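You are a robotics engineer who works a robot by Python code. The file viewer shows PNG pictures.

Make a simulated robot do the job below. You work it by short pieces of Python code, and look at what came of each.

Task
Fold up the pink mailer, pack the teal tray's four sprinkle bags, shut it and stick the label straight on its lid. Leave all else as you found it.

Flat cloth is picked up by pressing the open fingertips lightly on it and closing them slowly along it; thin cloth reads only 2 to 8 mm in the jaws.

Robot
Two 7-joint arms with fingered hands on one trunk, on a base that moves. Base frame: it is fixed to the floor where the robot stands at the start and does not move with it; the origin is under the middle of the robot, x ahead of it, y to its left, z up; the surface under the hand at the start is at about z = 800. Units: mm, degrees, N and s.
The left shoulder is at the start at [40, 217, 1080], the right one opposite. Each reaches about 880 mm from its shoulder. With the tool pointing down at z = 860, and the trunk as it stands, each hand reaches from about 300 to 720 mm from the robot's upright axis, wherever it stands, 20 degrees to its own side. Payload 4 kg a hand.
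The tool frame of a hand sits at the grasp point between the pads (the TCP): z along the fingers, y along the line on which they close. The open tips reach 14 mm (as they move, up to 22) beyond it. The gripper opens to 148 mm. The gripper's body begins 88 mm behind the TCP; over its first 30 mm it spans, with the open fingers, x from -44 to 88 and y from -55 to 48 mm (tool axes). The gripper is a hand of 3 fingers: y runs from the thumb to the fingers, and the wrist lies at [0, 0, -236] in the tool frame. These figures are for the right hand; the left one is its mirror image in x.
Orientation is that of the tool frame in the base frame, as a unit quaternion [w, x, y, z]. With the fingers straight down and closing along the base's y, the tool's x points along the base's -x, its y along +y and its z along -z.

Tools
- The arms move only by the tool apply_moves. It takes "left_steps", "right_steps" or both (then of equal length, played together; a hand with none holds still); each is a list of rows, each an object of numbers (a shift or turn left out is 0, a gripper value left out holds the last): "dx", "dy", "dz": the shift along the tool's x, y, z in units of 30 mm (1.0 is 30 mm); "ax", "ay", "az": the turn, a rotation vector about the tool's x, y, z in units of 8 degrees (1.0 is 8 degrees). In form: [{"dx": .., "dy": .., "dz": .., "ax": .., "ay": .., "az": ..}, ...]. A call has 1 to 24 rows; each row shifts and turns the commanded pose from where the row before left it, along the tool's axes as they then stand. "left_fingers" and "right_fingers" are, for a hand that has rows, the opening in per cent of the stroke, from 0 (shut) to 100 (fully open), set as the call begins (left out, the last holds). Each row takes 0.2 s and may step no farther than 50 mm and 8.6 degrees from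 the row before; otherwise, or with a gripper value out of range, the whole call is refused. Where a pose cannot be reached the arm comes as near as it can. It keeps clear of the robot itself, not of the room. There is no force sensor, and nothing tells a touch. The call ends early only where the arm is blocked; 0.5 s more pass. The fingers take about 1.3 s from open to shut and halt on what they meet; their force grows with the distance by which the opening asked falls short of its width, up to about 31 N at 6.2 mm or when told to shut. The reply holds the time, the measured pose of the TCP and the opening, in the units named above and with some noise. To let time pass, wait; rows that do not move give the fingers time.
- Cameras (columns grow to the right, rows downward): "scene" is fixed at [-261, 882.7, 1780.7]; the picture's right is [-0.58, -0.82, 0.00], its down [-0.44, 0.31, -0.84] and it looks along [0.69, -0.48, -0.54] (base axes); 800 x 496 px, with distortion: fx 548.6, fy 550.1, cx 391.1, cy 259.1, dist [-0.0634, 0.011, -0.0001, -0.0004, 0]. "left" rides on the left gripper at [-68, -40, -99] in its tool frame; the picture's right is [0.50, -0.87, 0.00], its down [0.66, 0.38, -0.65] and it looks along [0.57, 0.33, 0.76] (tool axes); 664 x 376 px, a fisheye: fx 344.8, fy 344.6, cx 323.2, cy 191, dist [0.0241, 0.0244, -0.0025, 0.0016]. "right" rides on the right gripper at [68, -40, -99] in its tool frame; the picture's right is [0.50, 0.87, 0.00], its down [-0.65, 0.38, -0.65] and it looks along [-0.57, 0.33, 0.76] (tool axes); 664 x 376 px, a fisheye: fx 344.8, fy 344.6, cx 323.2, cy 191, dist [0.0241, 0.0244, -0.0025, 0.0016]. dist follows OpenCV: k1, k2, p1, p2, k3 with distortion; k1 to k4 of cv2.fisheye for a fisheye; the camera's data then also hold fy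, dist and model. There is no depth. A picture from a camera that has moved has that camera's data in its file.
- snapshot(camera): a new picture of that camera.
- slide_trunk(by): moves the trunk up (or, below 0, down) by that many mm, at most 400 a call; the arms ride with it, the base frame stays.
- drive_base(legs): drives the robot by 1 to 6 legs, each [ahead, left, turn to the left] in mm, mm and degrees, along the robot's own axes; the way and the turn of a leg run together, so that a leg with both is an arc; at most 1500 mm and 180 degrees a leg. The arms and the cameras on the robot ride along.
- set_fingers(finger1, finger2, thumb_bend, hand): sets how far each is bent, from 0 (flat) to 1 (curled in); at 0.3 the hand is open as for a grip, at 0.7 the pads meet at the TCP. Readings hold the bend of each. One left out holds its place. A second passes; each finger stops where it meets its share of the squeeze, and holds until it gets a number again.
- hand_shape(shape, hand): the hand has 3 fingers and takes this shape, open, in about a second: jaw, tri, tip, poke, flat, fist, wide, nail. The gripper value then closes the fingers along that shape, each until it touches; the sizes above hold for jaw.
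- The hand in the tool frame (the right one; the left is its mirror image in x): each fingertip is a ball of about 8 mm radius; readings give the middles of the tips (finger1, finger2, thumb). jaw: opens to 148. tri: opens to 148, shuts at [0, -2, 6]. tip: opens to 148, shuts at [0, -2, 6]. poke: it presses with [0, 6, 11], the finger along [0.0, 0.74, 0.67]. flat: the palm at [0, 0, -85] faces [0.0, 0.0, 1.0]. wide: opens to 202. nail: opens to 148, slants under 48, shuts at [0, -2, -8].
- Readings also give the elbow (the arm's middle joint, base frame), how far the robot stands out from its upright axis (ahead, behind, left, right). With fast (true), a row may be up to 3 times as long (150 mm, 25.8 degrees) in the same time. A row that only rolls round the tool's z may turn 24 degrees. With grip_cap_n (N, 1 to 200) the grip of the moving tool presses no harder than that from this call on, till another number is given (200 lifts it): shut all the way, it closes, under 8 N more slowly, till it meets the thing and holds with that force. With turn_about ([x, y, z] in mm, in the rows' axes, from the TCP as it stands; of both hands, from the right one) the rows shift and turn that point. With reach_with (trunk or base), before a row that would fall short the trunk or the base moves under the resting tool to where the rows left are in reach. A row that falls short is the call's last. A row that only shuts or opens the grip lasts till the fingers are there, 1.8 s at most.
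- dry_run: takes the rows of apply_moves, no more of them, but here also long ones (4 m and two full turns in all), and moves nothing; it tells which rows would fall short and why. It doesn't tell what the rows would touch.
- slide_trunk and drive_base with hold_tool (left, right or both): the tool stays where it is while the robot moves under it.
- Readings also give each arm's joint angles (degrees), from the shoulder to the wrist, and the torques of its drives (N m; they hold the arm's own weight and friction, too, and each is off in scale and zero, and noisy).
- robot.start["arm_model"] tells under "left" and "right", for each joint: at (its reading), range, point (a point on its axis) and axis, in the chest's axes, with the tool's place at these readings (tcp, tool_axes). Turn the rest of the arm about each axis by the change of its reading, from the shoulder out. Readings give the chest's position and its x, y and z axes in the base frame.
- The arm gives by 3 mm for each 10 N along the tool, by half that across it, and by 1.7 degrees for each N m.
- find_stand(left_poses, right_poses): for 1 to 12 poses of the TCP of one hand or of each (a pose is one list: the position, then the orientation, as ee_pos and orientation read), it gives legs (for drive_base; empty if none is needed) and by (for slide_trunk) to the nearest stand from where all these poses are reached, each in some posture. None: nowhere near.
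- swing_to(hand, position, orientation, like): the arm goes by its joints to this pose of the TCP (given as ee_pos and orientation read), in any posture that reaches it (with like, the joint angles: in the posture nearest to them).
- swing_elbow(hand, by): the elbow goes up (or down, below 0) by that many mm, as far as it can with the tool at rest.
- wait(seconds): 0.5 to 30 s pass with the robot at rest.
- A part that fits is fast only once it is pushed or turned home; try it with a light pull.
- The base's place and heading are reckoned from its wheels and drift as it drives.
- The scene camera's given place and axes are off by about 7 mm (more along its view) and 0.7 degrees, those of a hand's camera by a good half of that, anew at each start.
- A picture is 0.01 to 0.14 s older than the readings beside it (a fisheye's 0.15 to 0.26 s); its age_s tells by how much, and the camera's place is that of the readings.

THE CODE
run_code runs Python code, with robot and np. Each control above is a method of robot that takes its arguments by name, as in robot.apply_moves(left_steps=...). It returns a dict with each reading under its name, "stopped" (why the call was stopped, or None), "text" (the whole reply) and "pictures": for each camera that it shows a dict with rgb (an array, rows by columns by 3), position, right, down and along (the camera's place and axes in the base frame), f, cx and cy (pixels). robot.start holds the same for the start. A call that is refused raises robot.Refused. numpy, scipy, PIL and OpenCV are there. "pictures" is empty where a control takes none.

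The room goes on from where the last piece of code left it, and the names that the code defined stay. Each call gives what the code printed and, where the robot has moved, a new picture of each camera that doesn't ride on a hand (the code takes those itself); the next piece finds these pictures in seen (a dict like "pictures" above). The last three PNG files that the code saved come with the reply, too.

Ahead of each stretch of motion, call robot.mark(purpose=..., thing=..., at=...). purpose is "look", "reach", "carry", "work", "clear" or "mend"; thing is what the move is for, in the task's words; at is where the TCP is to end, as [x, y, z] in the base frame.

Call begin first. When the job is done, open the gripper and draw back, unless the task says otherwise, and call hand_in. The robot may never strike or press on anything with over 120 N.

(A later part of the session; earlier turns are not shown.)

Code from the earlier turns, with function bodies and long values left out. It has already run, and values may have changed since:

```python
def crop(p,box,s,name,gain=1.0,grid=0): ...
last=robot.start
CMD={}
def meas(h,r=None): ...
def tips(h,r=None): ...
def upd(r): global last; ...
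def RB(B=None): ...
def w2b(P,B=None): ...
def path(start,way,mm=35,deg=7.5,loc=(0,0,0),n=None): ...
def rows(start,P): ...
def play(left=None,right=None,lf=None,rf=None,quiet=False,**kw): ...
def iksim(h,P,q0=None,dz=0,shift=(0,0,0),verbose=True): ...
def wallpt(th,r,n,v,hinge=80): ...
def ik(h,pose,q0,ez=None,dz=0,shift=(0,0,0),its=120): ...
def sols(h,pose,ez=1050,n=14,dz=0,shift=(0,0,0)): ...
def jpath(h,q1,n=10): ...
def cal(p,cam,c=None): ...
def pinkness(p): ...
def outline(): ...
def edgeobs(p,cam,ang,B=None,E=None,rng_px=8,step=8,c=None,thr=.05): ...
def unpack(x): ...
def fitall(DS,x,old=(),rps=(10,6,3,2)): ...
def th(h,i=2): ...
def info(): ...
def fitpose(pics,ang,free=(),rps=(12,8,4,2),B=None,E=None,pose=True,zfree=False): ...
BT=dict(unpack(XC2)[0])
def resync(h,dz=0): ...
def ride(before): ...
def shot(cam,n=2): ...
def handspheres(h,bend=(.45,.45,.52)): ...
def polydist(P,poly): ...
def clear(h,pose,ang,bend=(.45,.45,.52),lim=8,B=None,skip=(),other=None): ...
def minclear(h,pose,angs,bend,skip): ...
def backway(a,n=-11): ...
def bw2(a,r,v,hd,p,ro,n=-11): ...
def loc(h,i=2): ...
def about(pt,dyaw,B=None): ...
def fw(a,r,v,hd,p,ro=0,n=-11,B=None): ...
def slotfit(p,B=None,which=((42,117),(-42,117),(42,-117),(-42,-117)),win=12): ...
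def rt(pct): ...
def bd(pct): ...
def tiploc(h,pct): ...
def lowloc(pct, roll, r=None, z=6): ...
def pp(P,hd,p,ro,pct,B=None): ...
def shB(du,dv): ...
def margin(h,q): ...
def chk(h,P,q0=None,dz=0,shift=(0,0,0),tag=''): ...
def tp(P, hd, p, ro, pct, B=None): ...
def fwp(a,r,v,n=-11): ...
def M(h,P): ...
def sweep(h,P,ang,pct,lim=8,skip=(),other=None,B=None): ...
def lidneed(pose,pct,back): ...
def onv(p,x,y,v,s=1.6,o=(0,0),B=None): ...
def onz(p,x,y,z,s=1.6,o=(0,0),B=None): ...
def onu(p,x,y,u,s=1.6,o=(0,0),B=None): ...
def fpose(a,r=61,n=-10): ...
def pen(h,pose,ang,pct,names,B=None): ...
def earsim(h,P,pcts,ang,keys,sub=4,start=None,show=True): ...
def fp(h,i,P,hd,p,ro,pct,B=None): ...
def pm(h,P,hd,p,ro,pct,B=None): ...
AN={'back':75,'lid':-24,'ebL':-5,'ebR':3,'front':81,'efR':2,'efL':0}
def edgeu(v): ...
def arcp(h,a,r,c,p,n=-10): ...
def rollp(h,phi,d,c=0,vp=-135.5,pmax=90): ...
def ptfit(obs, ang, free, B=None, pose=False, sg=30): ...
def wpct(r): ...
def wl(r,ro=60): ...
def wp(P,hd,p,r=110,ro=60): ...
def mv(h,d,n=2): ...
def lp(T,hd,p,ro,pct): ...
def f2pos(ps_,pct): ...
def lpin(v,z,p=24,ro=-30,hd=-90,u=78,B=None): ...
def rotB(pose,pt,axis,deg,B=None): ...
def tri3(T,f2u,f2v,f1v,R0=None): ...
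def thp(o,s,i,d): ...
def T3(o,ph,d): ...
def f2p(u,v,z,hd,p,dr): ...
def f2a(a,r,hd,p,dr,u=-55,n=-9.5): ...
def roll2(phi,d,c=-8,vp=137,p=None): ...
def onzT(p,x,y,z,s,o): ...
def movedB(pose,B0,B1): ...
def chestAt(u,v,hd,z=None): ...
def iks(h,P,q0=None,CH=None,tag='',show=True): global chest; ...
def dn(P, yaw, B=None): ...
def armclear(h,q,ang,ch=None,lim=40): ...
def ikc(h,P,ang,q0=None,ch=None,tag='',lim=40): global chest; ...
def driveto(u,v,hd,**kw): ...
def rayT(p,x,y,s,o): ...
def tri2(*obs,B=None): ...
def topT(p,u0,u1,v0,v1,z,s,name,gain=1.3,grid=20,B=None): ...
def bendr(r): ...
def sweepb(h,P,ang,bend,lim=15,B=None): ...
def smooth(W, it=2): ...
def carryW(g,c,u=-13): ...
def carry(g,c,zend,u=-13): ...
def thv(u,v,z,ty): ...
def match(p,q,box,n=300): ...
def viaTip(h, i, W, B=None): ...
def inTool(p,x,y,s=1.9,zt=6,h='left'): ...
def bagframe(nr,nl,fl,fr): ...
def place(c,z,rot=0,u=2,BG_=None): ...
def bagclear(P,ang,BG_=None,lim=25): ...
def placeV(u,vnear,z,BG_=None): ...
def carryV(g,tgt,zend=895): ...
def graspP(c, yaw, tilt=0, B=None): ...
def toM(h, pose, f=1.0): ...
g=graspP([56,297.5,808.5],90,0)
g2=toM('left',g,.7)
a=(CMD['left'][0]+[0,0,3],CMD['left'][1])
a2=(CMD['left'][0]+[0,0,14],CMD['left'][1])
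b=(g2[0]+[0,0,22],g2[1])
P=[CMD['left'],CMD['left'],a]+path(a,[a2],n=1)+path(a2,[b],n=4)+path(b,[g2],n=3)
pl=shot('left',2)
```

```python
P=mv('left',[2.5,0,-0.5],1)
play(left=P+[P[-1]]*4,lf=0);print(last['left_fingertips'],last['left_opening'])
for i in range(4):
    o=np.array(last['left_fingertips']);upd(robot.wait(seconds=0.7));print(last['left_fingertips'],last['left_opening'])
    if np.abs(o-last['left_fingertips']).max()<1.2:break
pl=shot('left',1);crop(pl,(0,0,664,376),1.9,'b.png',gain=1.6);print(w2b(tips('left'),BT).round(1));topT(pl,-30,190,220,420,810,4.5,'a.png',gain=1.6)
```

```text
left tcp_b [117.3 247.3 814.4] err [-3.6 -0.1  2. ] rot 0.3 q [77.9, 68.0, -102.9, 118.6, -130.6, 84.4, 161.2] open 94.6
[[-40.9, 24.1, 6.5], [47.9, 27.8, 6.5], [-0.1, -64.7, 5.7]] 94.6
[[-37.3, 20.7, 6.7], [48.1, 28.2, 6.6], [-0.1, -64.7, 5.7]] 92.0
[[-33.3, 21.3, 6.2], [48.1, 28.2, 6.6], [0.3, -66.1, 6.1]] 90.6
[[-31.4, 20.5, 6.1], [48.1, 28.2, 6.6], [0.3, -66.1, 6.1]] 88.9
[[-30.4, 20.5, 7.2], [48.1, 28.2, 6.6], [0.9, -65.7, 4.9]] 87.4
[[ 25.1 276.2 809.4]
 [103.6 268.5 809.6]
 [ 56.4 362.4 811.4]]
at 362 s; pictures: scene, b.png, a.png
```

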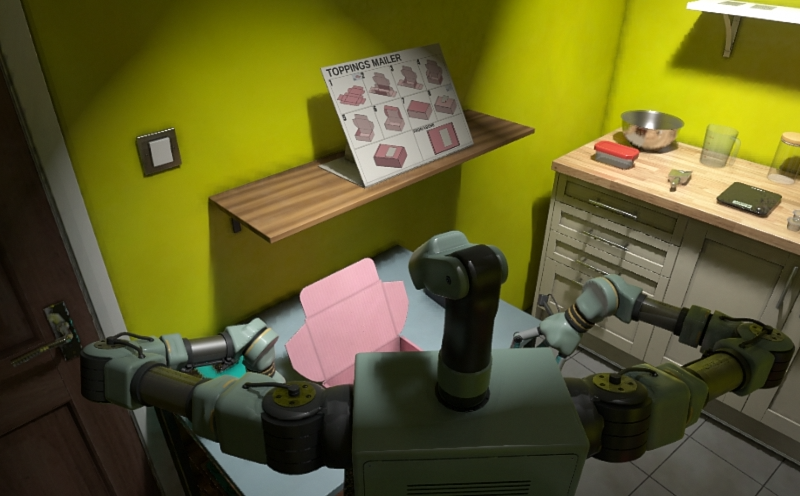

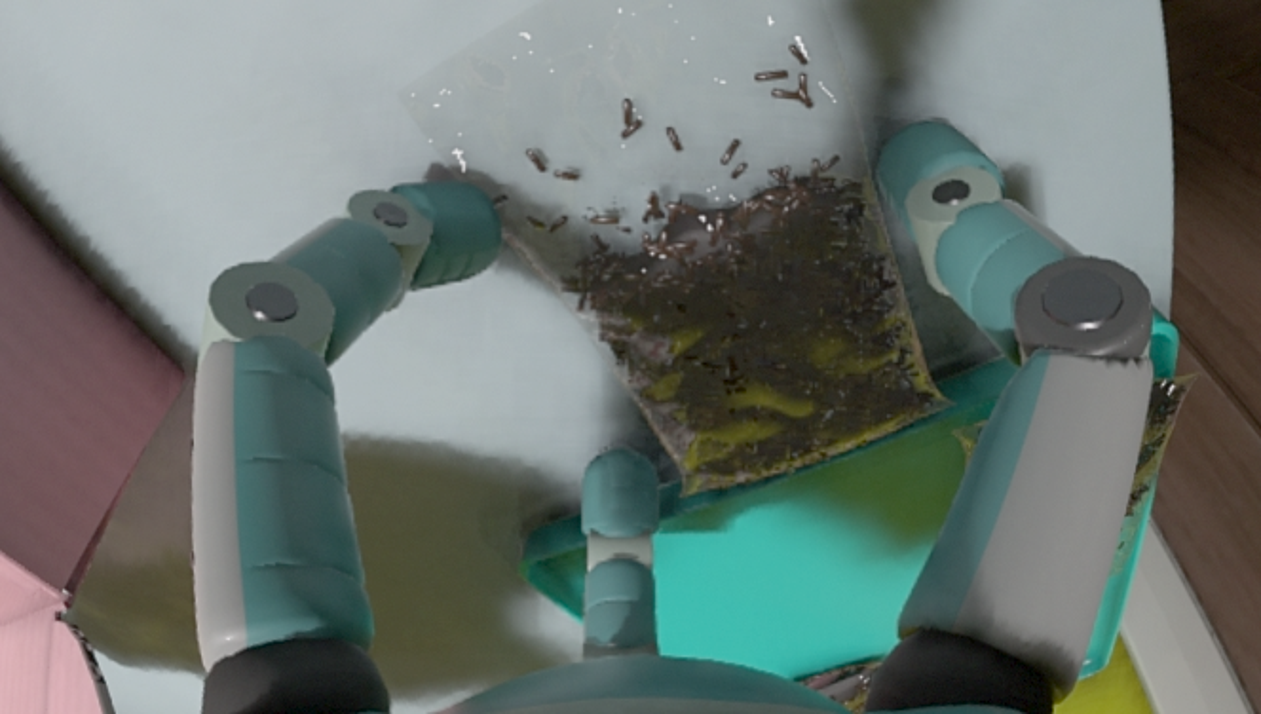

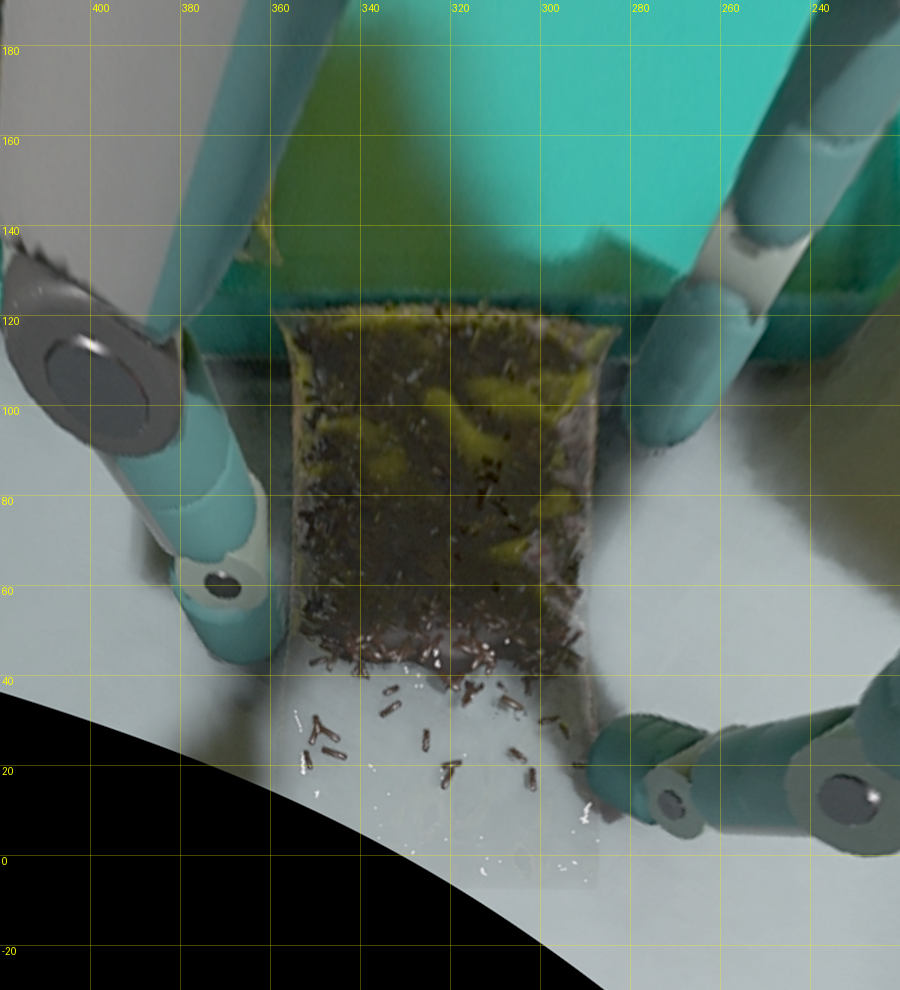

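```python
robot.mark(purpose='carry',thing='first sprinkle bag',at=[float(x) for x in dn([-10,-30,818],0)[0]])
P=mv('left',[-6,0,25],4);play(left=P);print(last['left_fingertips'],last['left_opening'])
shot('left',2);pa=shot('left',1);crop(pa,(0,0,664,376),1.9,'a.png',gain=1.6)
upd(robot.wait(seconds=1));print(last['left_fingertips'],last['left_opening'])
pl=shot('left',1);crop(pl,(0,0,664,376),1.9,'b.png',gain=1.6)
```

```text
left tcp_b [114.3 248.7 839.5] err [-0.6  1.3  2.1] rot 0.2 q [80.6, 69.2, -101.8, 121.2, -129.8, 88.3, 160.2] open 77.0
[[-13.4, 7.4, 5.7], [48.1, 28.2, 6.6], [-0.5, -64.2, 5.5]] 77.0
[[-3.8, 1.9, 6.1], [17.8, 10.3, 5.0], [0.4, -23.3, 5.3]] 18.6
at 367 s; pictures: scene, a.png, b.png
```

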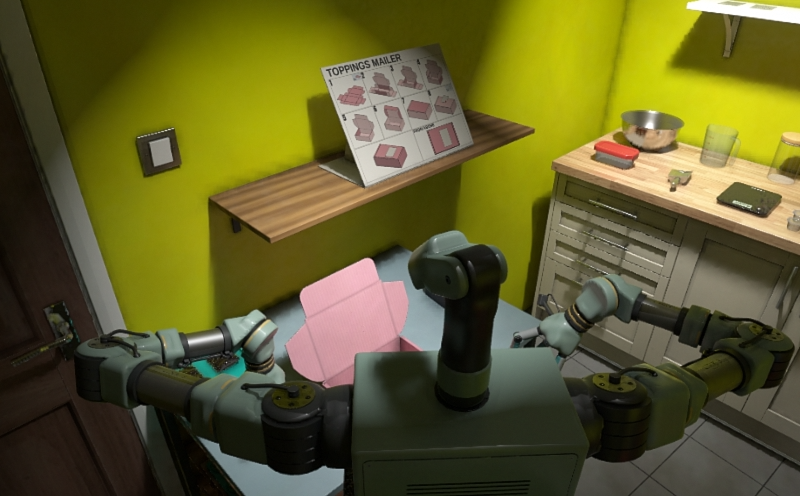

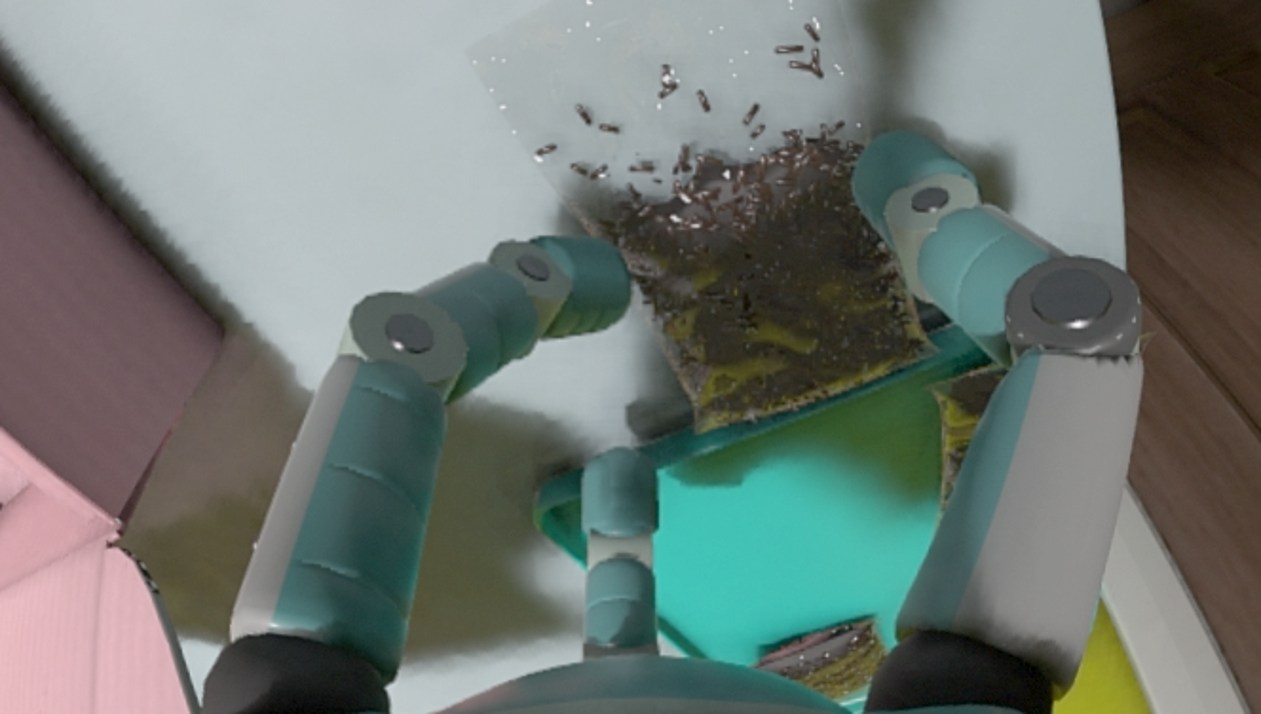

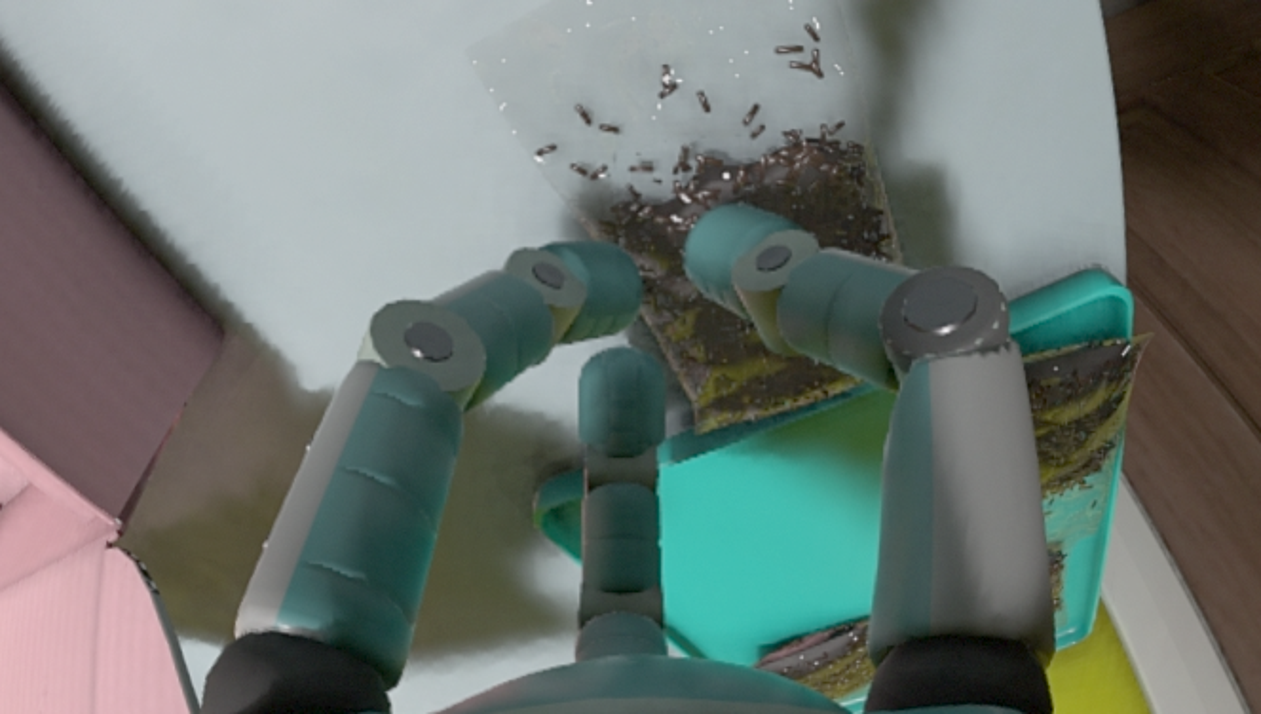

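```python
robot.mark(purpose='mend',thing='dropped sprinkle bag',at=[float(x) for x in graspP([82,278.5,809.5],90)[0]])
FEN=dict(finger1=0.595,finger2=0.595,thumb_bend=0.25)
upd(robot.set_fingers(hand='left',**FEN));print(last['left_fingertips'])
g=graspP([82,278.5,809.8],90,0);g2=toM('left',g,.7);b=(g2[0]+[0,0,20],g2[1])
P=path(CMD['left'],[b],n=3)+path(b,[g2],n=3)
print({k:v for k,v in sweepb('left',P,AN,(.595,.595,.25),30).items() if 'table' not in k})
play(left=P[:3]);print(w2b(tips('left'),BT).round(1),last['left_fingertips'])
shot('left',1);pl=shot('left',2);crop(pl,(0,0,664,376),1.9,'b.png',gain=1.6);topT(pl,-30,190,220,420,810,4.5,'a.png',gain=1.6)
```

```text
[[-22.0, 12.8, 5.6], [24.0, 14.3, 5.7], [-0.4, -69.5, 8.5]]
{'palm~wL': (16, 2), 'neck~wL': (14, 5), 'f10~wL': (25, 2), 'wrist~wL': (25, 5)}
left tcp_b [142.9 228.  836.8] err [-1.8 -0.2  2.8] rot 0.2 q [80.6, 65.8, -100.6, 113.6, -127.3, 87.9, 155.8] open 94.3
[[ 56.6 263.5 830.6]
 [104.7 263.1 831. ]
 [ 80.3 370.7 835.8]] [[-24.1, 13.8, 6.2], [24.0, 14.3, 5.7], [-0.1, -93.4, 1.0]]
at 369 s; pictures: scene, b.png, a.png
```

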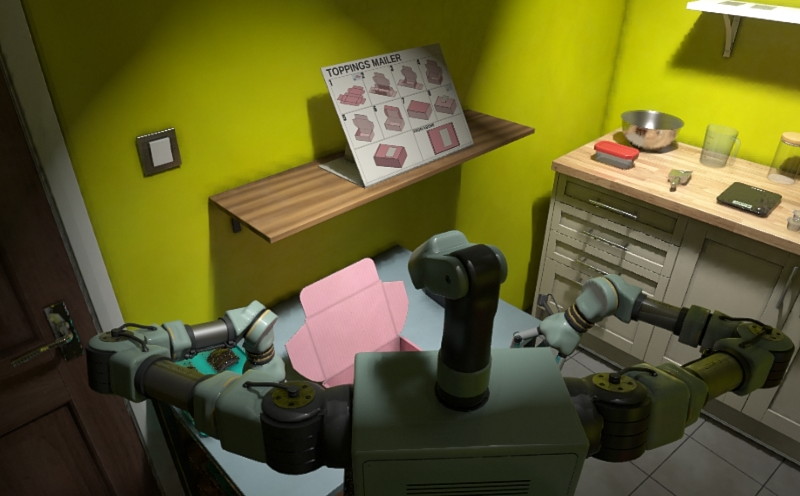

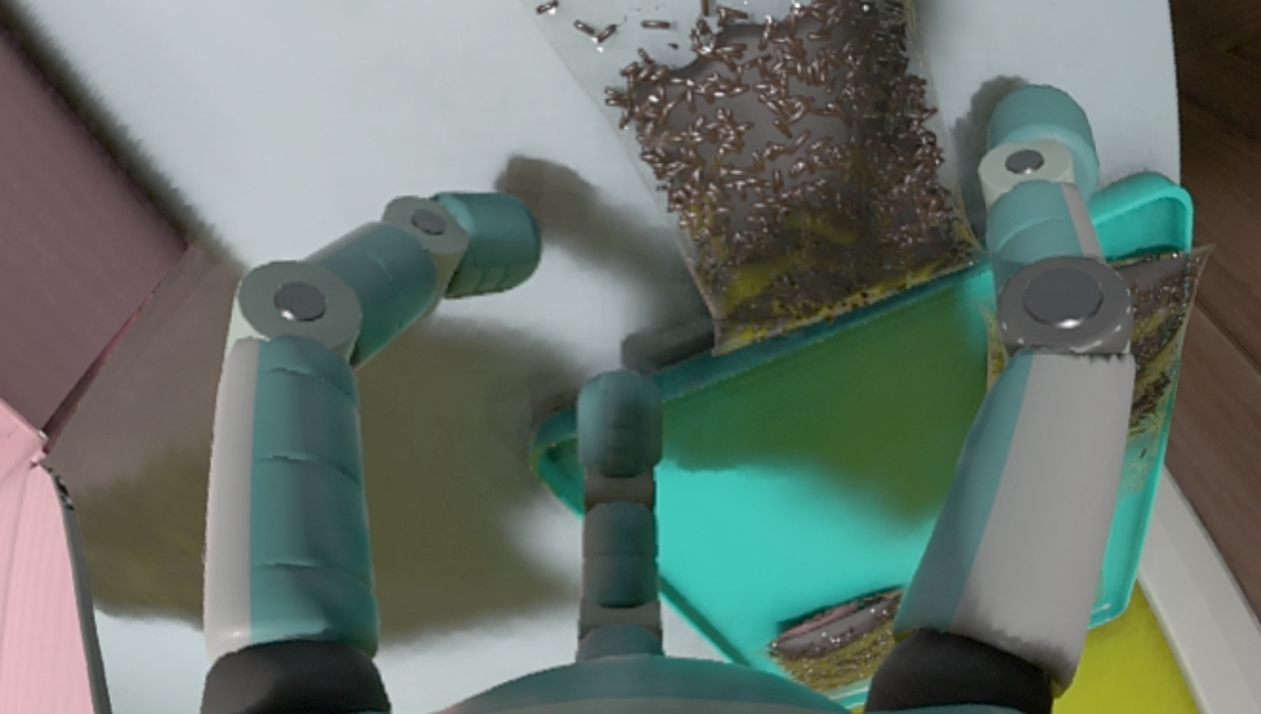

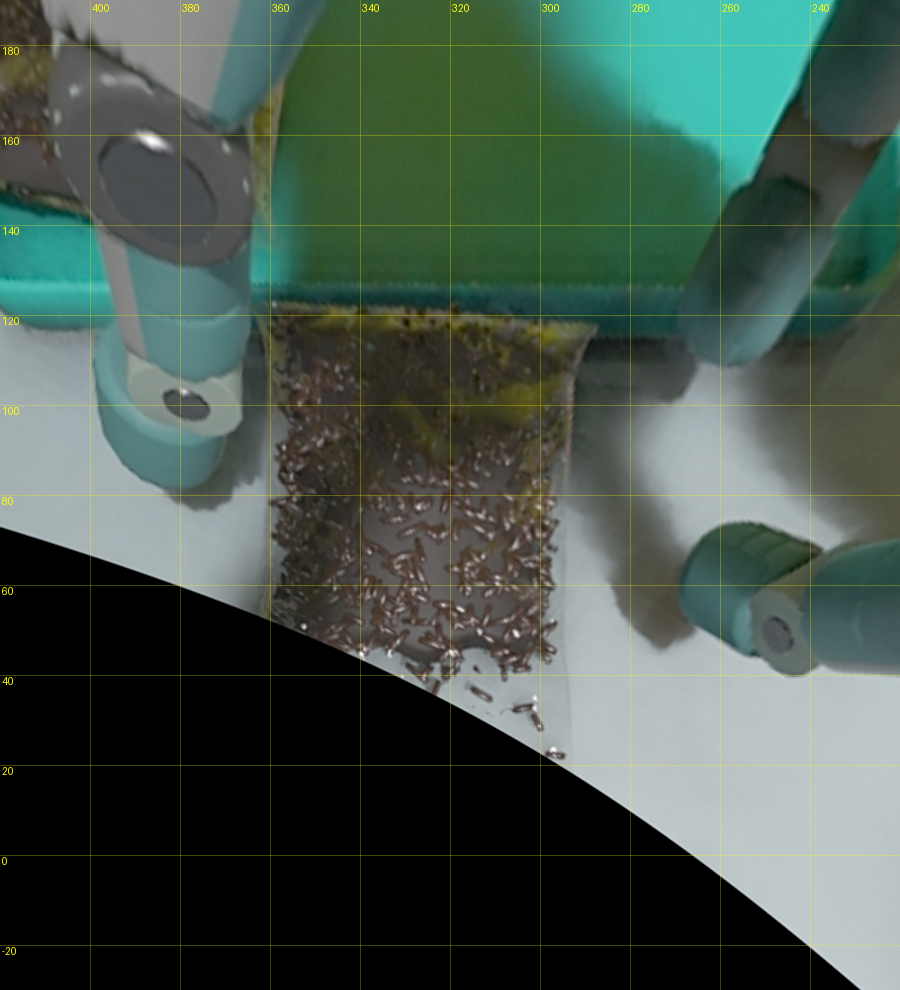

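```python
g=graspP([81.5,286.5,809.8],91.5,0);g2=toM('left',g,.8)
play(left=path(CMD['left'],[(g2[0]+[0,0,14],g2[1]),g2],n=4));print(w2b(tips('left'),BT).round(1))
shot('left',1);pa=shot('left',1);crop(pa,(0,0,664,376),1.9,'a.png',gain=1.6)
upd(robot.set_fingers(thumb_bend=0.45,hand='left'));print(last['left_fingertips'],last['left_opening'])
for i in range(3):
    o=np.array(last['left_fingertips']);upd(robot.wait(seconds=0.7));print(last['left_fingertips'],last['left_opening'])
    if np.abs(o-last['left_fingertips']).max()<.8:break
pl=shot('left',1);crop(pl,(0,0,664,376),1.9,'b.png',gain=1.6);print(w2b(tips('left'),BT).round(1))
```

```text
left tcp_b [143.7 237.1 816.4] err [-1.5 -0.3  2.8] rot 0.3 q [79.0, 66.1, -102.5, 112.6, -127.5, 84.2, 158.2] open 95.0
[[ 57.7 272.  810.3]
 [105.8 272.7 810.5]
 [ 78.5 379.5 813.2]]
[[-24.4, 15.5, 5.6], [26.9, 18.4, 7.6], [0.2, -71.8, 7.3]] 75.0
[[-25.8, 13.4, 6.6], [24.8, 16.5, 5.9], [-0.1, -62.7, 5.7]] 66.3
[[-24.8, 16.0, 7.1], [23.7, 14.9, 4.9], [-0.1, -57.0, 6.0]] 61.5
[[-25.8, 15.0, 5.0], [24.3, 14.3, 5.3], [0.0, -54.4, 5.3]] 58.2
[[ 56.5 269.6 816.6]
 [106.6 271.9 816.7]
 [ 80.1 339.8 817.4]]
at 374 s; pictures: scene, a.png, b.png
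```

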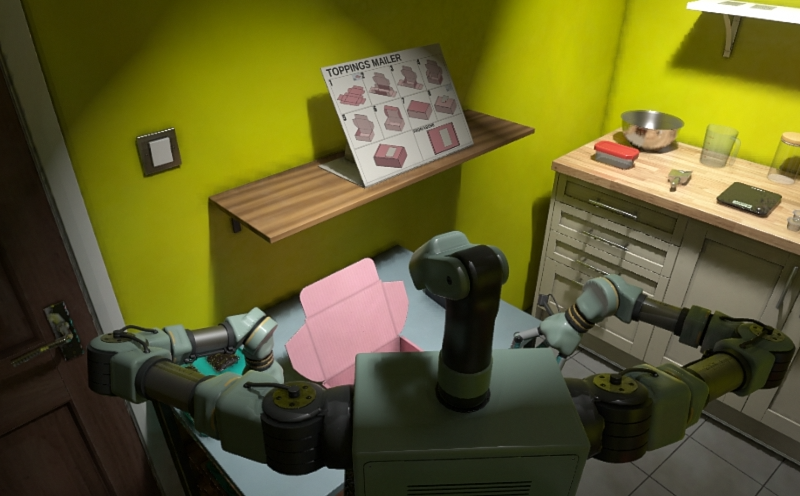

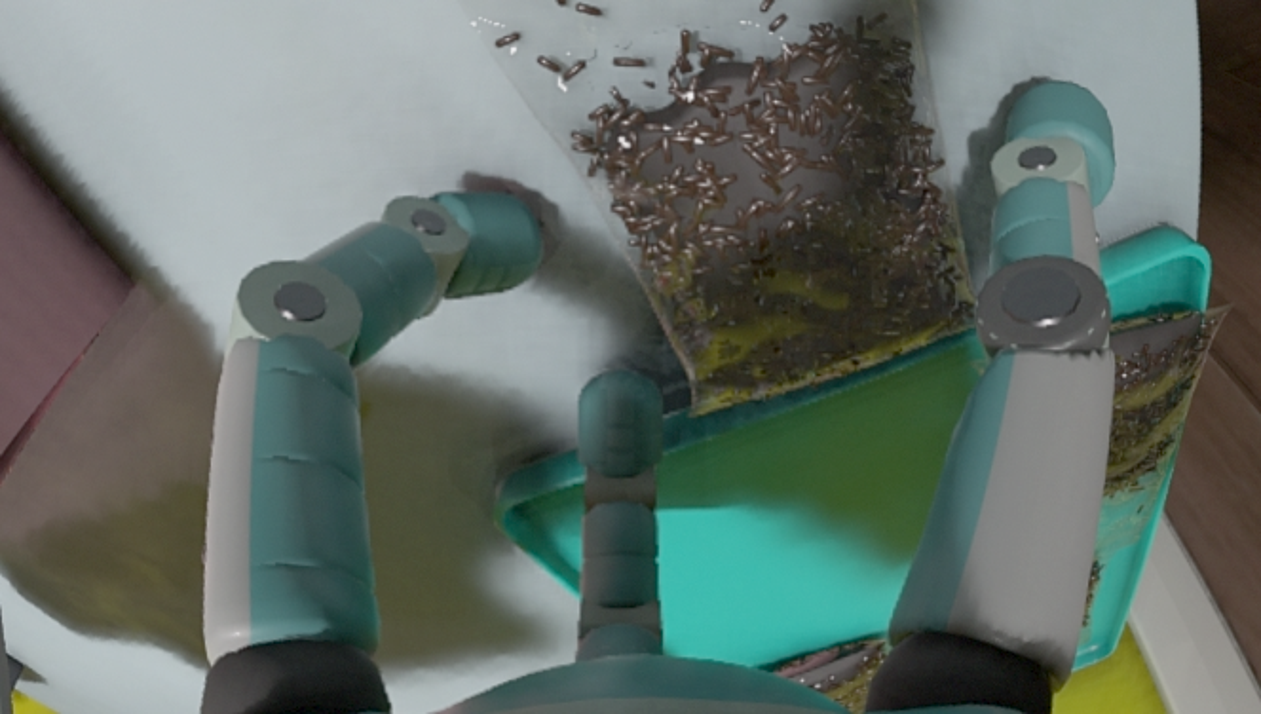

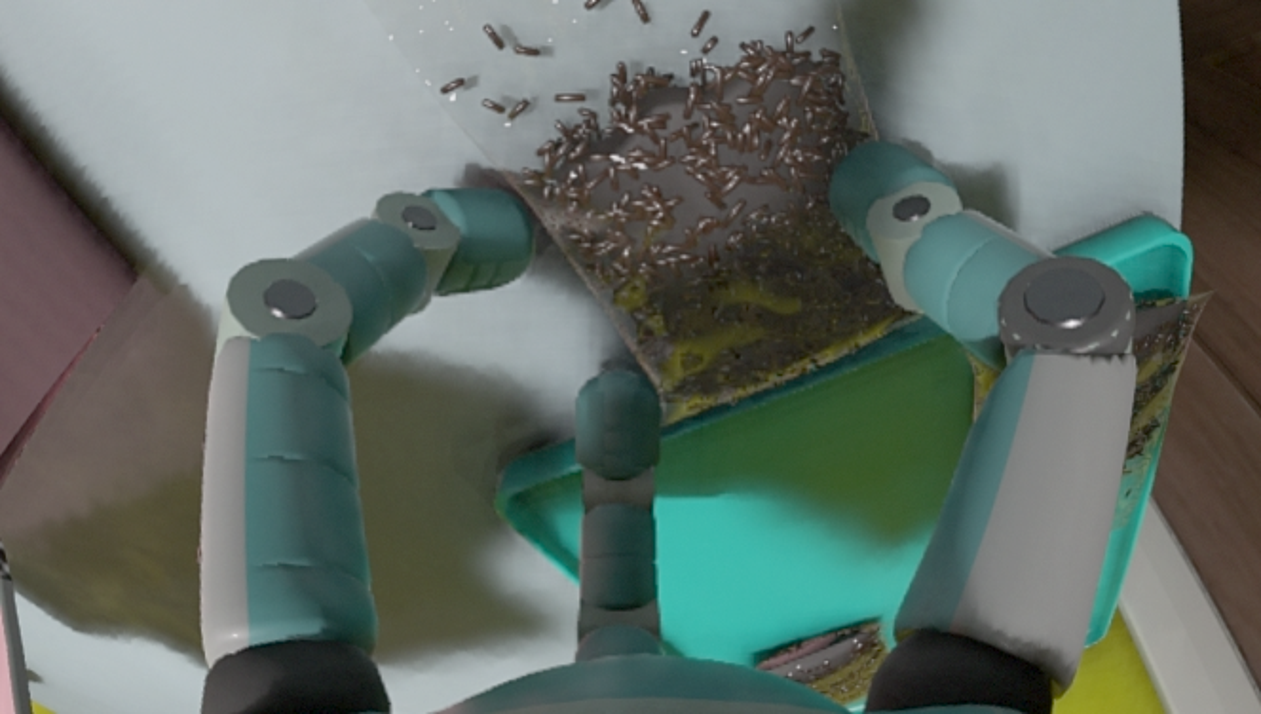

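```python
play(left=mv('left',[0,-4,5],1),quiet=True)
upd(robot.set_fingers(thumb_bend=0.27,hand='left'));print(last['left_fingertips'],w2b(tips('left'),BT).round(1))
for i in range(3):
    play(left=mv('left',[0,0,[-6,-1.5,-1.5][i]],1),quiet=True);print(w2b(CMD['left'][0],BT).round(1),w2b(tips('left'),BT)[:,2].round(1),last['left_joint torques'][:2])
    if w2b(meas('left')[0])[2]-CMD['left'][0][2]>4.3:break
shot('left',1);pl=shot('left',2);crop(pl,(0,0,664,376),1.9,'b.png',gain=1.6);topT(pl,-30,190,220,420,808,4.5,'a.png',gain=1.6);print(w2b(tips('left'),BT).round(1))
```

```text
[[-24.7, 14.3, 6.2], [22.0, 10.9, 3.9], [-0.3, -74.8, 6.8]] [[ 57.3 268.3 815. ]
 [103.9 272.8 817.2]
 [ 79.5 357.9 814.6]]
[ 82.9 282.7 812.6] [810.6 812.9 812.3] [11.44, 1.71]
[ 82.9 282.7 811.1] [810.2 811.7 812.5] [10.26, 1.87]
[[ 58.4 268.6 810.2]
 [104.6 272.6 811.7]
 [ 80.3 373.1 812.5]]
at 378 s; pictures: scene, b.png, a.png
```

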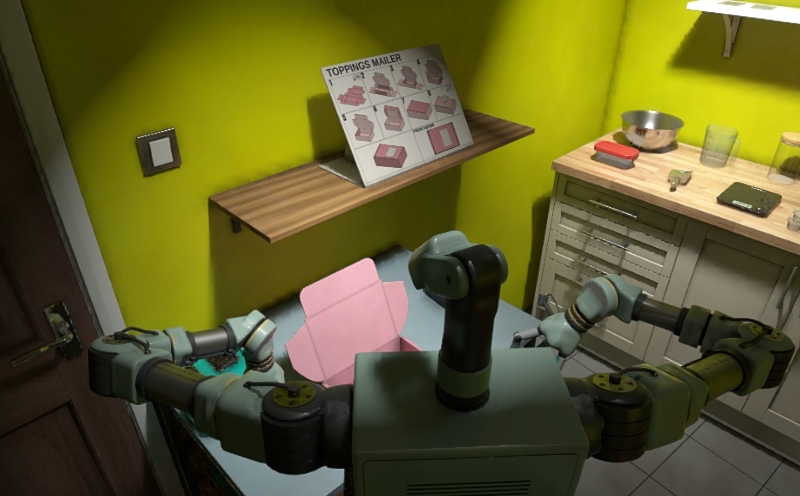

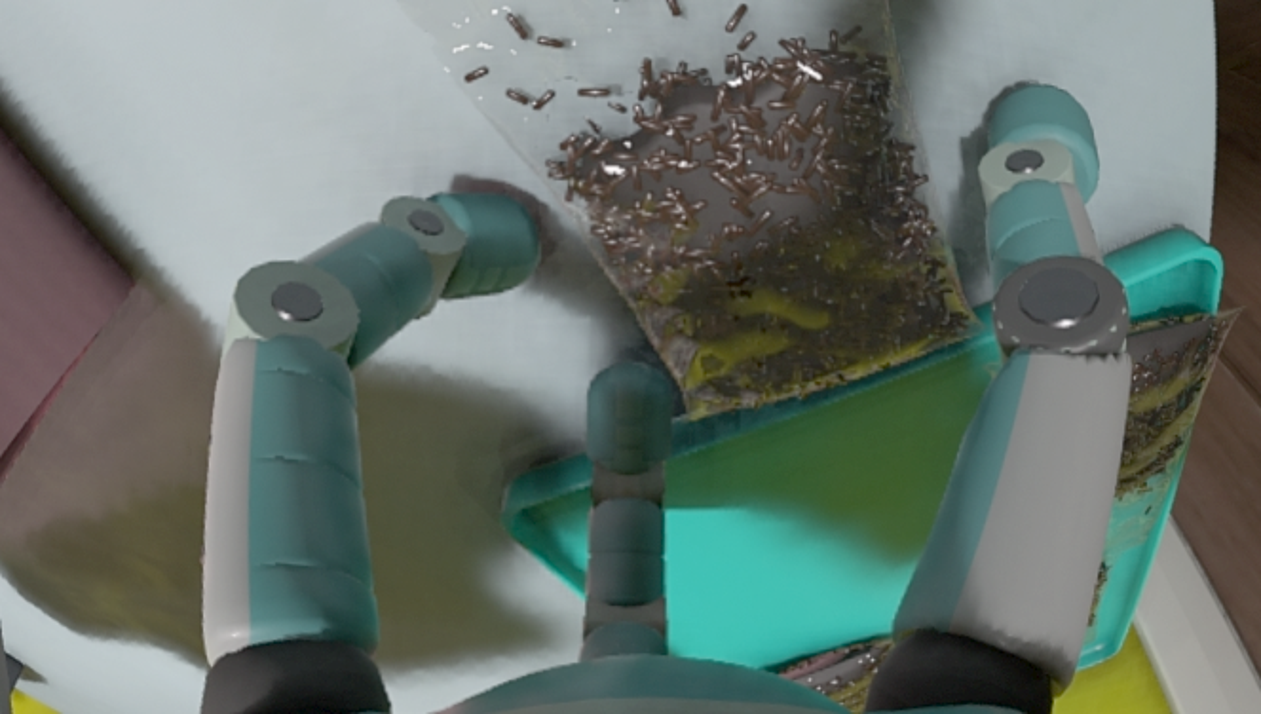

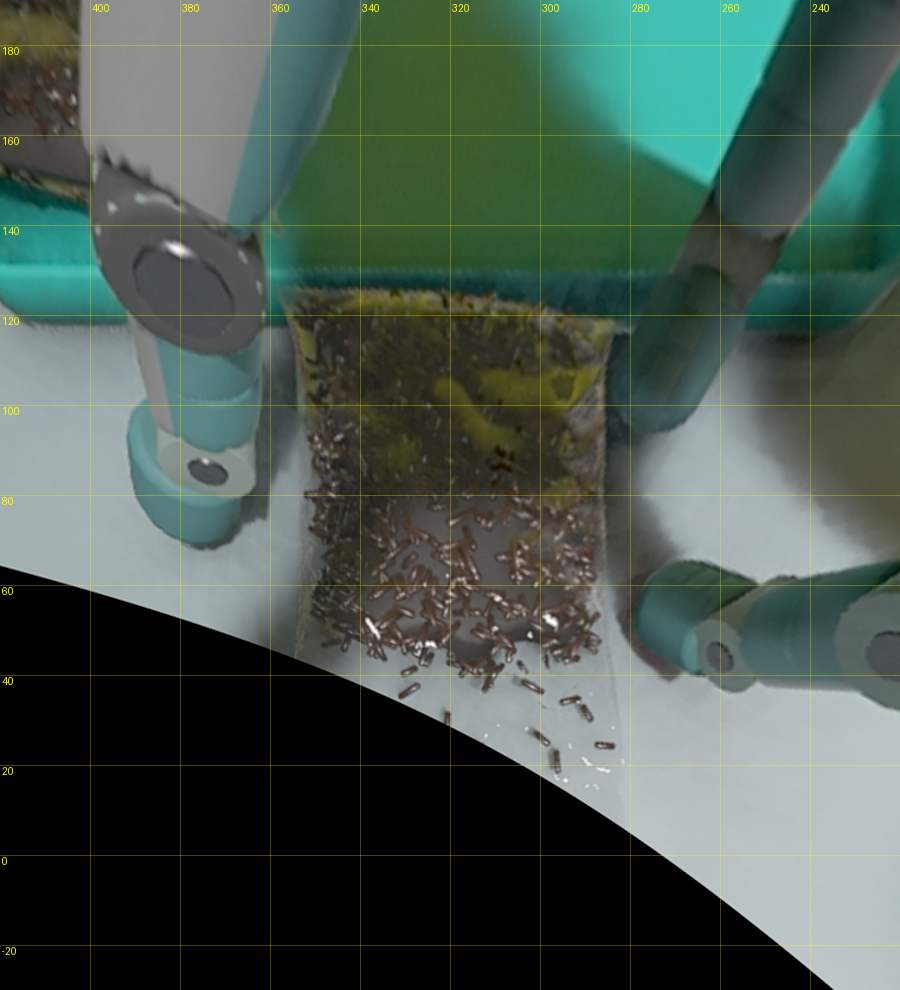

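```python
c=CMD['left'];a=(c[0]+RB(BT)@np.array([1,-5,2.5]),c[1])
b=rotB((c[0]+RB(BT)@np.array([3,-5,0.]),c[1]),w2b(tips('left')[0]),[1,0,0],-1.5)
b2=(b[0]+RB(BT)@np.array([0,2,0.]),b[1])
play(left=[a,a,b,b,b2,b2],grip_cap_n=8);print(w2b(tips('left'),BT).round(1),last['left_fingertips'])
shot('left',1);pl=shot('left',2);crop(pl,(0,0,664,376),1.9,'b.png',gain=1.6);topT(pl,-30,190,220,420,808,4.5,'a.png',gain=1.6)
```

```text
left tcp_b [147.5 229.7 813.3] err [-0.7 -0.8  2.5] rot 0.1 q [77.8, 65.9, -101.3, 111.6, -127.0, 82.3, 158.2] open 92.6
[[ 61.8 265.  807.2]
 [107.5 268.5 809.7]
 [ 82.8 370.5 807.4]] [[-23.8, 13.1, 6.5], [22.0, 10.9, 3.9], [0.0, -91.7, 3.3]]
at 380 s; pictures: scene, b.png, a.png
```

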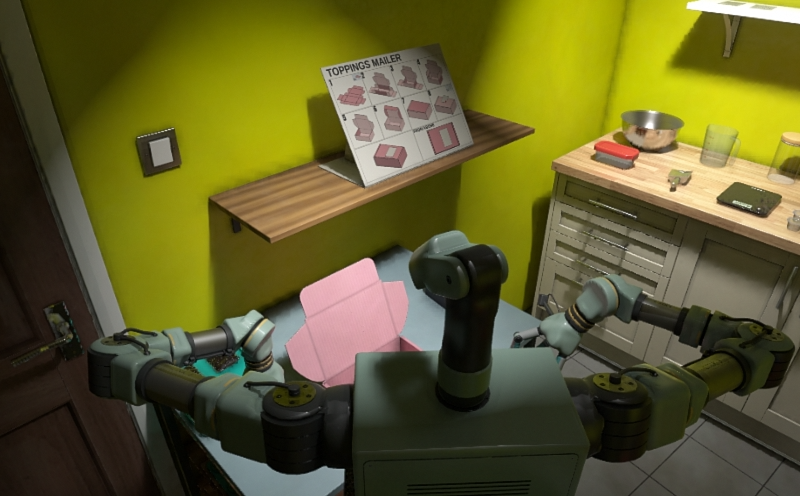

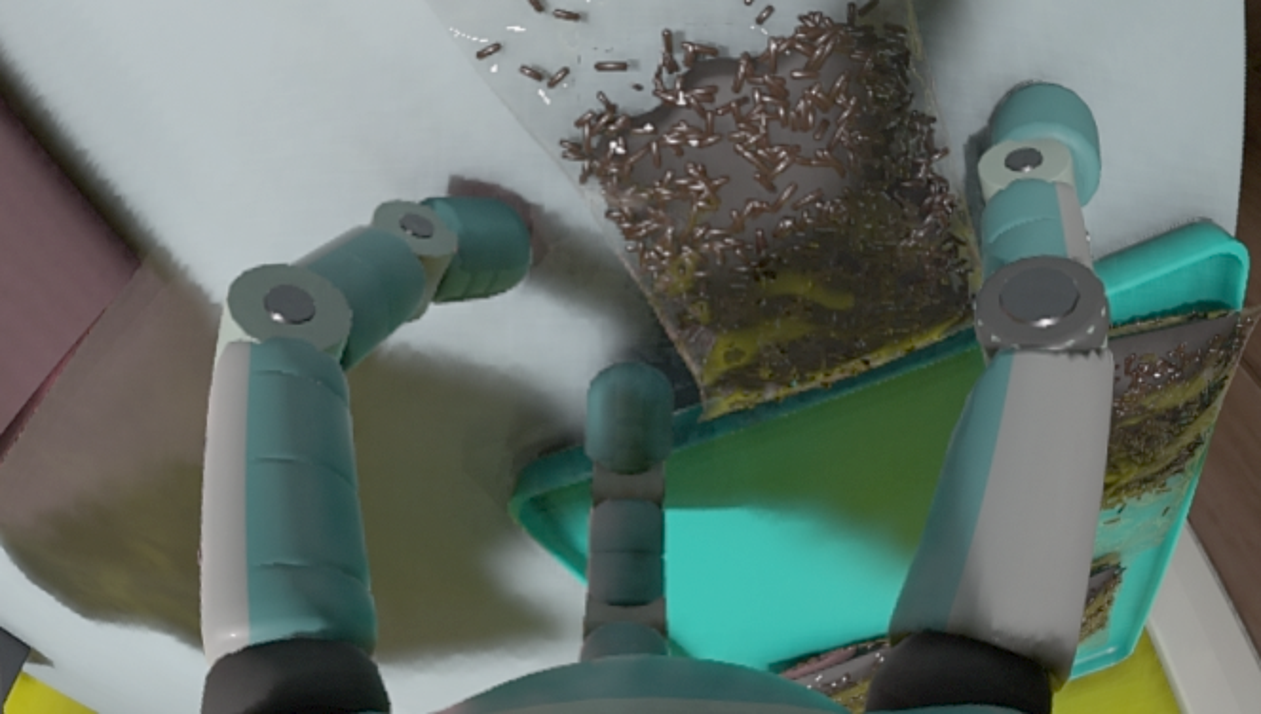

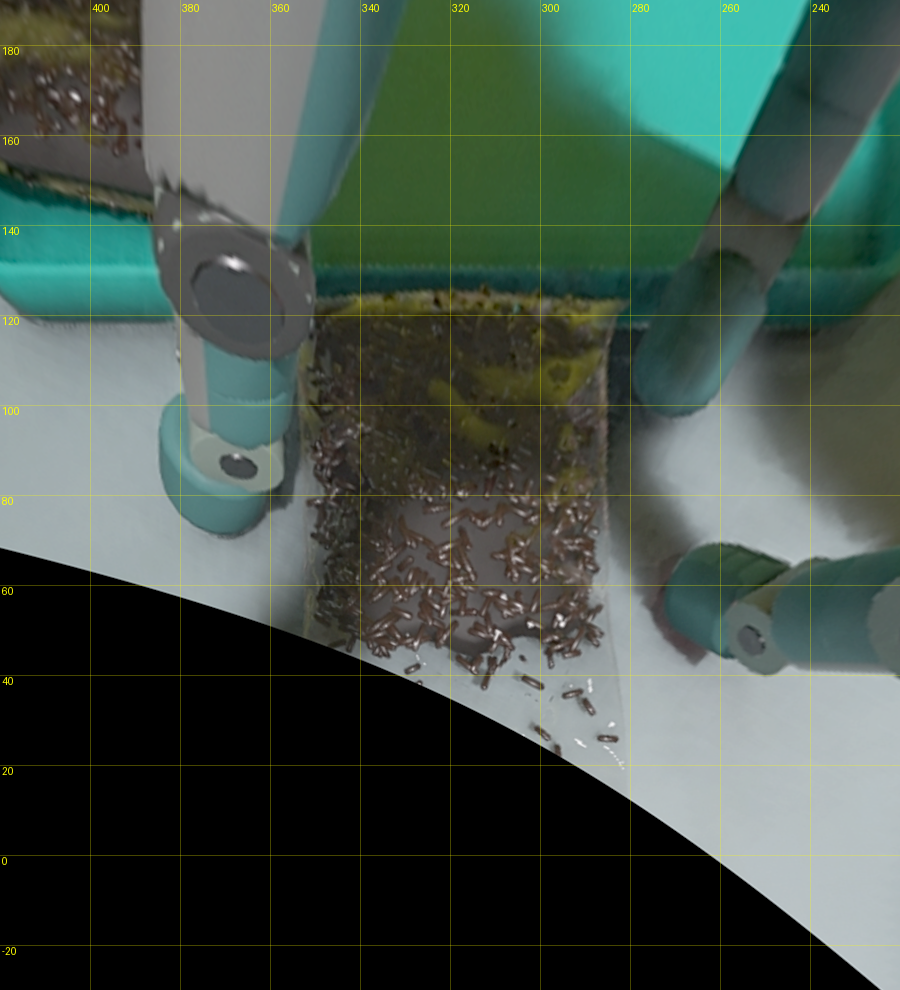

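```python
c=CMD['left'];b=rotB((c[0]+RB(BT)@np.array([0,4.5,0.]),c[1]),w2b(tips('left')[0]),[1,0,0],1.3)
play(left=path(c,[b],n=2));print(w2b(tips('left'),BT).round(1))
upd(robot.set_fingers(thumb_bend=0.37,hand='left'));print(last['left_fingertips'],last['left_opening'],w2b(meas('left')[0],BT))
upd(robot.wait(seconds=0.7));print(last['left_fingertips'],last['left_opening'],w2b(meas('left')[0],BT))
pl=shot('left',1);crop(pl,(0,0,664,376),1.9,'b.png',gain=1.6);print(w2b(tips('left'),BT).round(1));topT(pl,-30,190,220,420,808,4.5,'a.png',gain=1.6)
```

```text
left tcp_b [147.6 234.4 813.8] err [-0.5 -0.4  2.5] rot 0.3 q [78.3, 65.9, -101.8, 111.7, -127.5, 83.7, 157.8] open 90.8
[[ 61.  270.  808.1]
 [107.7 273.4 809.9]
 [ 82.8 375.3 809.8]]
[[-24.7, 12.9, 5.9], [22.0, 10.9, 3.9], [-0.3, -83.2, 4.9]] 81.9 [ 85.4 283.8 813.8]
[[-24.1, 12.7, 6.4], [21.7, 14.0, 6.1], [0.3, -77.1, 4.8]] 77.8 [ 85.7 286.4 815. ]
[[ 61.9 273.  808.7]
 [107.7 272.9 808.9]
 [ 83.9 363.4 809.9]]
at 383 s; pictures: scene, b.png, a.png
```

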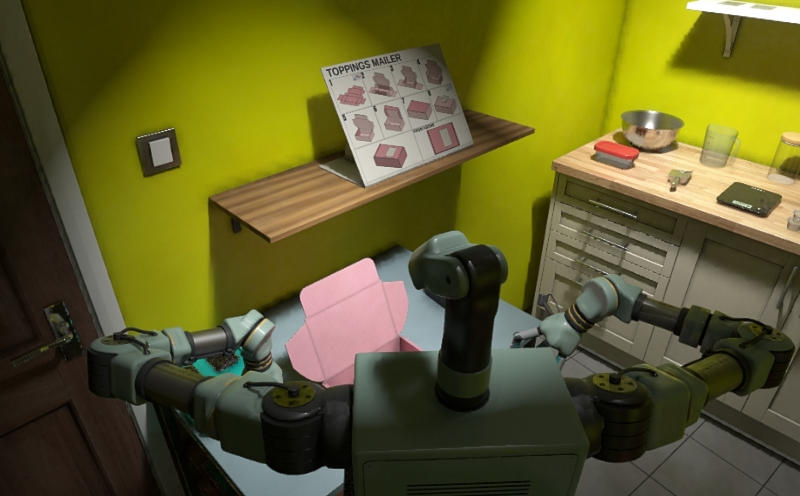

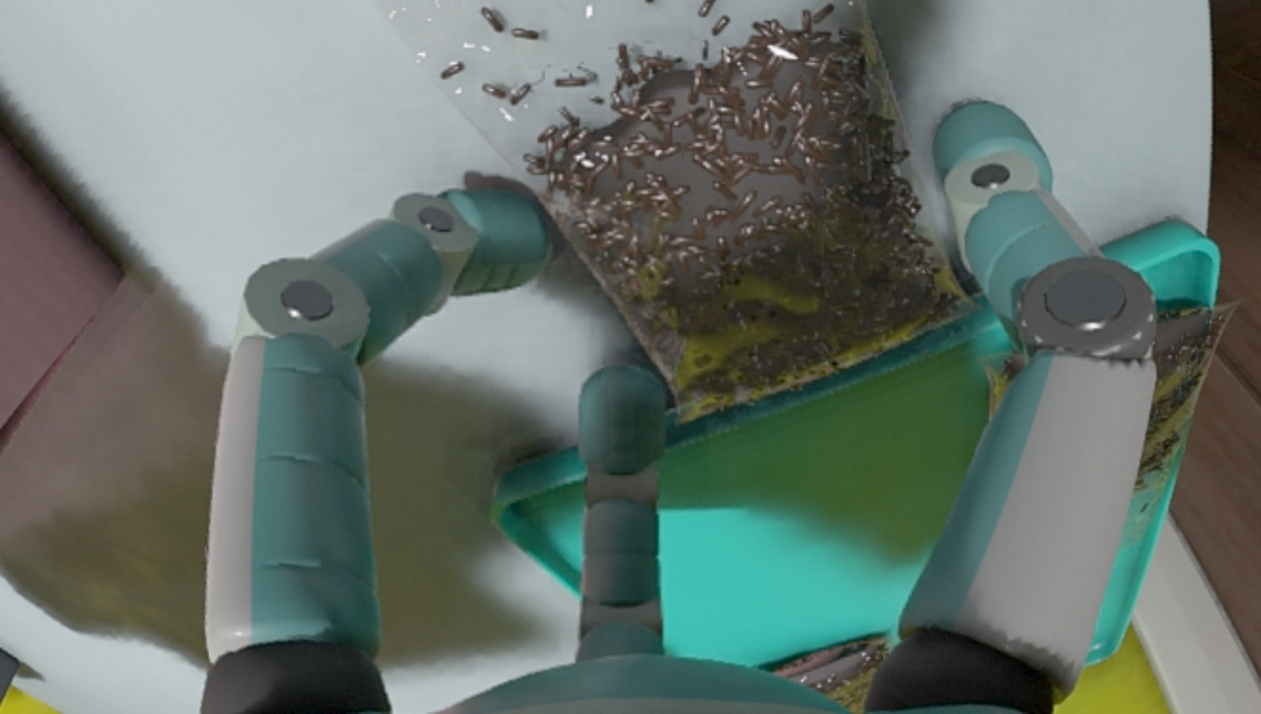

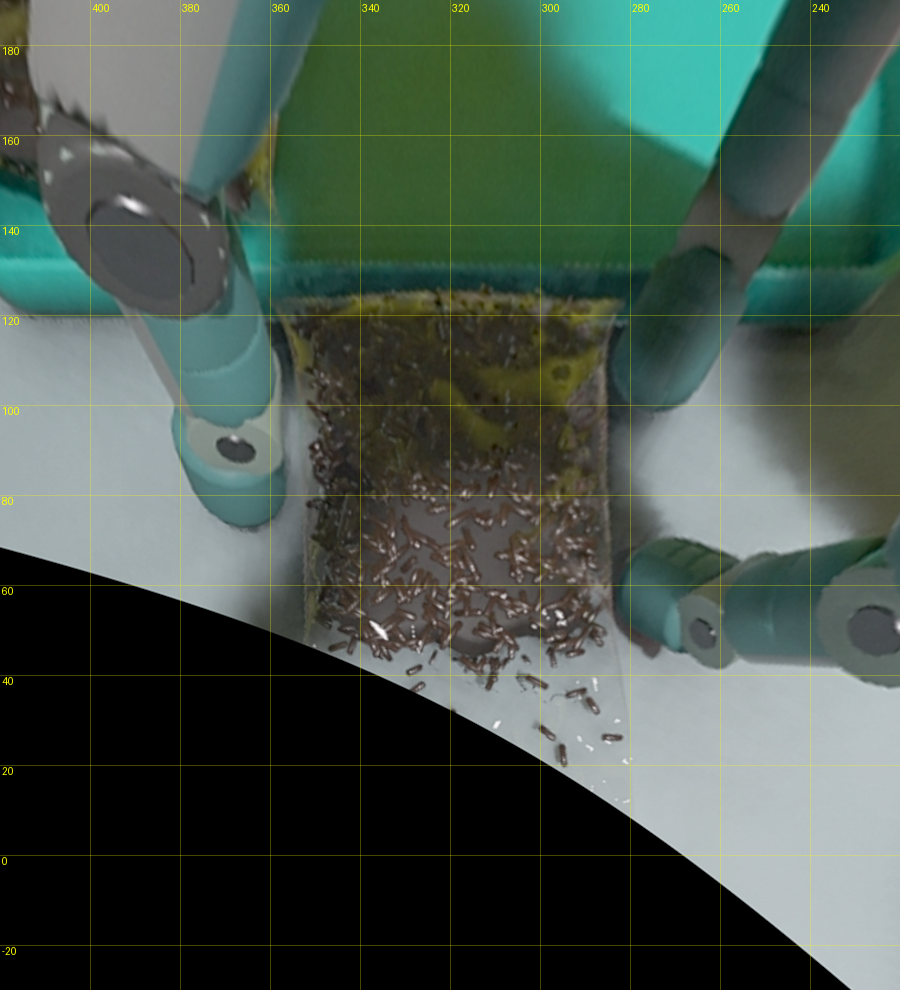

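```python
P=mv('left',[0,0,1.2],1);play(left=P+P*3);print(last['left_fingertips'],last['left_opening'],w2b(meas('left')[0],BT))
upd(robot.set_fingers(thumb_bend=0.40,hand='left'));print(last['left_fingertips'],last['left_opening'],w2b(meas('left')[0],BT))
pl=shot('left',1);crop(pl,(0,0,664,376),1.9,'b.png',gain=1.6);print(w2b(tips('left'),BT).round(1));topT(pl,-30,190,220,420,808,4.5,'a.png',gain=1.6)
```

```text
left tcp_b [148.  237.  815.4] err [-0.1  2.1  2.9] rot 0.1 q [78.5, 65.8, -101.9, 111.8, -127.7, 84.3, 157.7] open 78.4
[[-24.1, 12.7, 6.4], [22.0, 13.4, 5.0], [0.3, -77.1, 4.8]] 78.4 [ 85.8 286.2 815.4]
[[-24.5, 13.4, 7.1], [22.0, 13.6, 4.9], [0.1, -73.2, 6.5]] 76.4 [ 85.9 286.3 816.8]
[[ 61.8 272.2 809.7]
 [108.3 273.5 811.9]
 [ 83.6 359.5 810.4]]
at 385 s; pictures: scene, b.png, a.png
```

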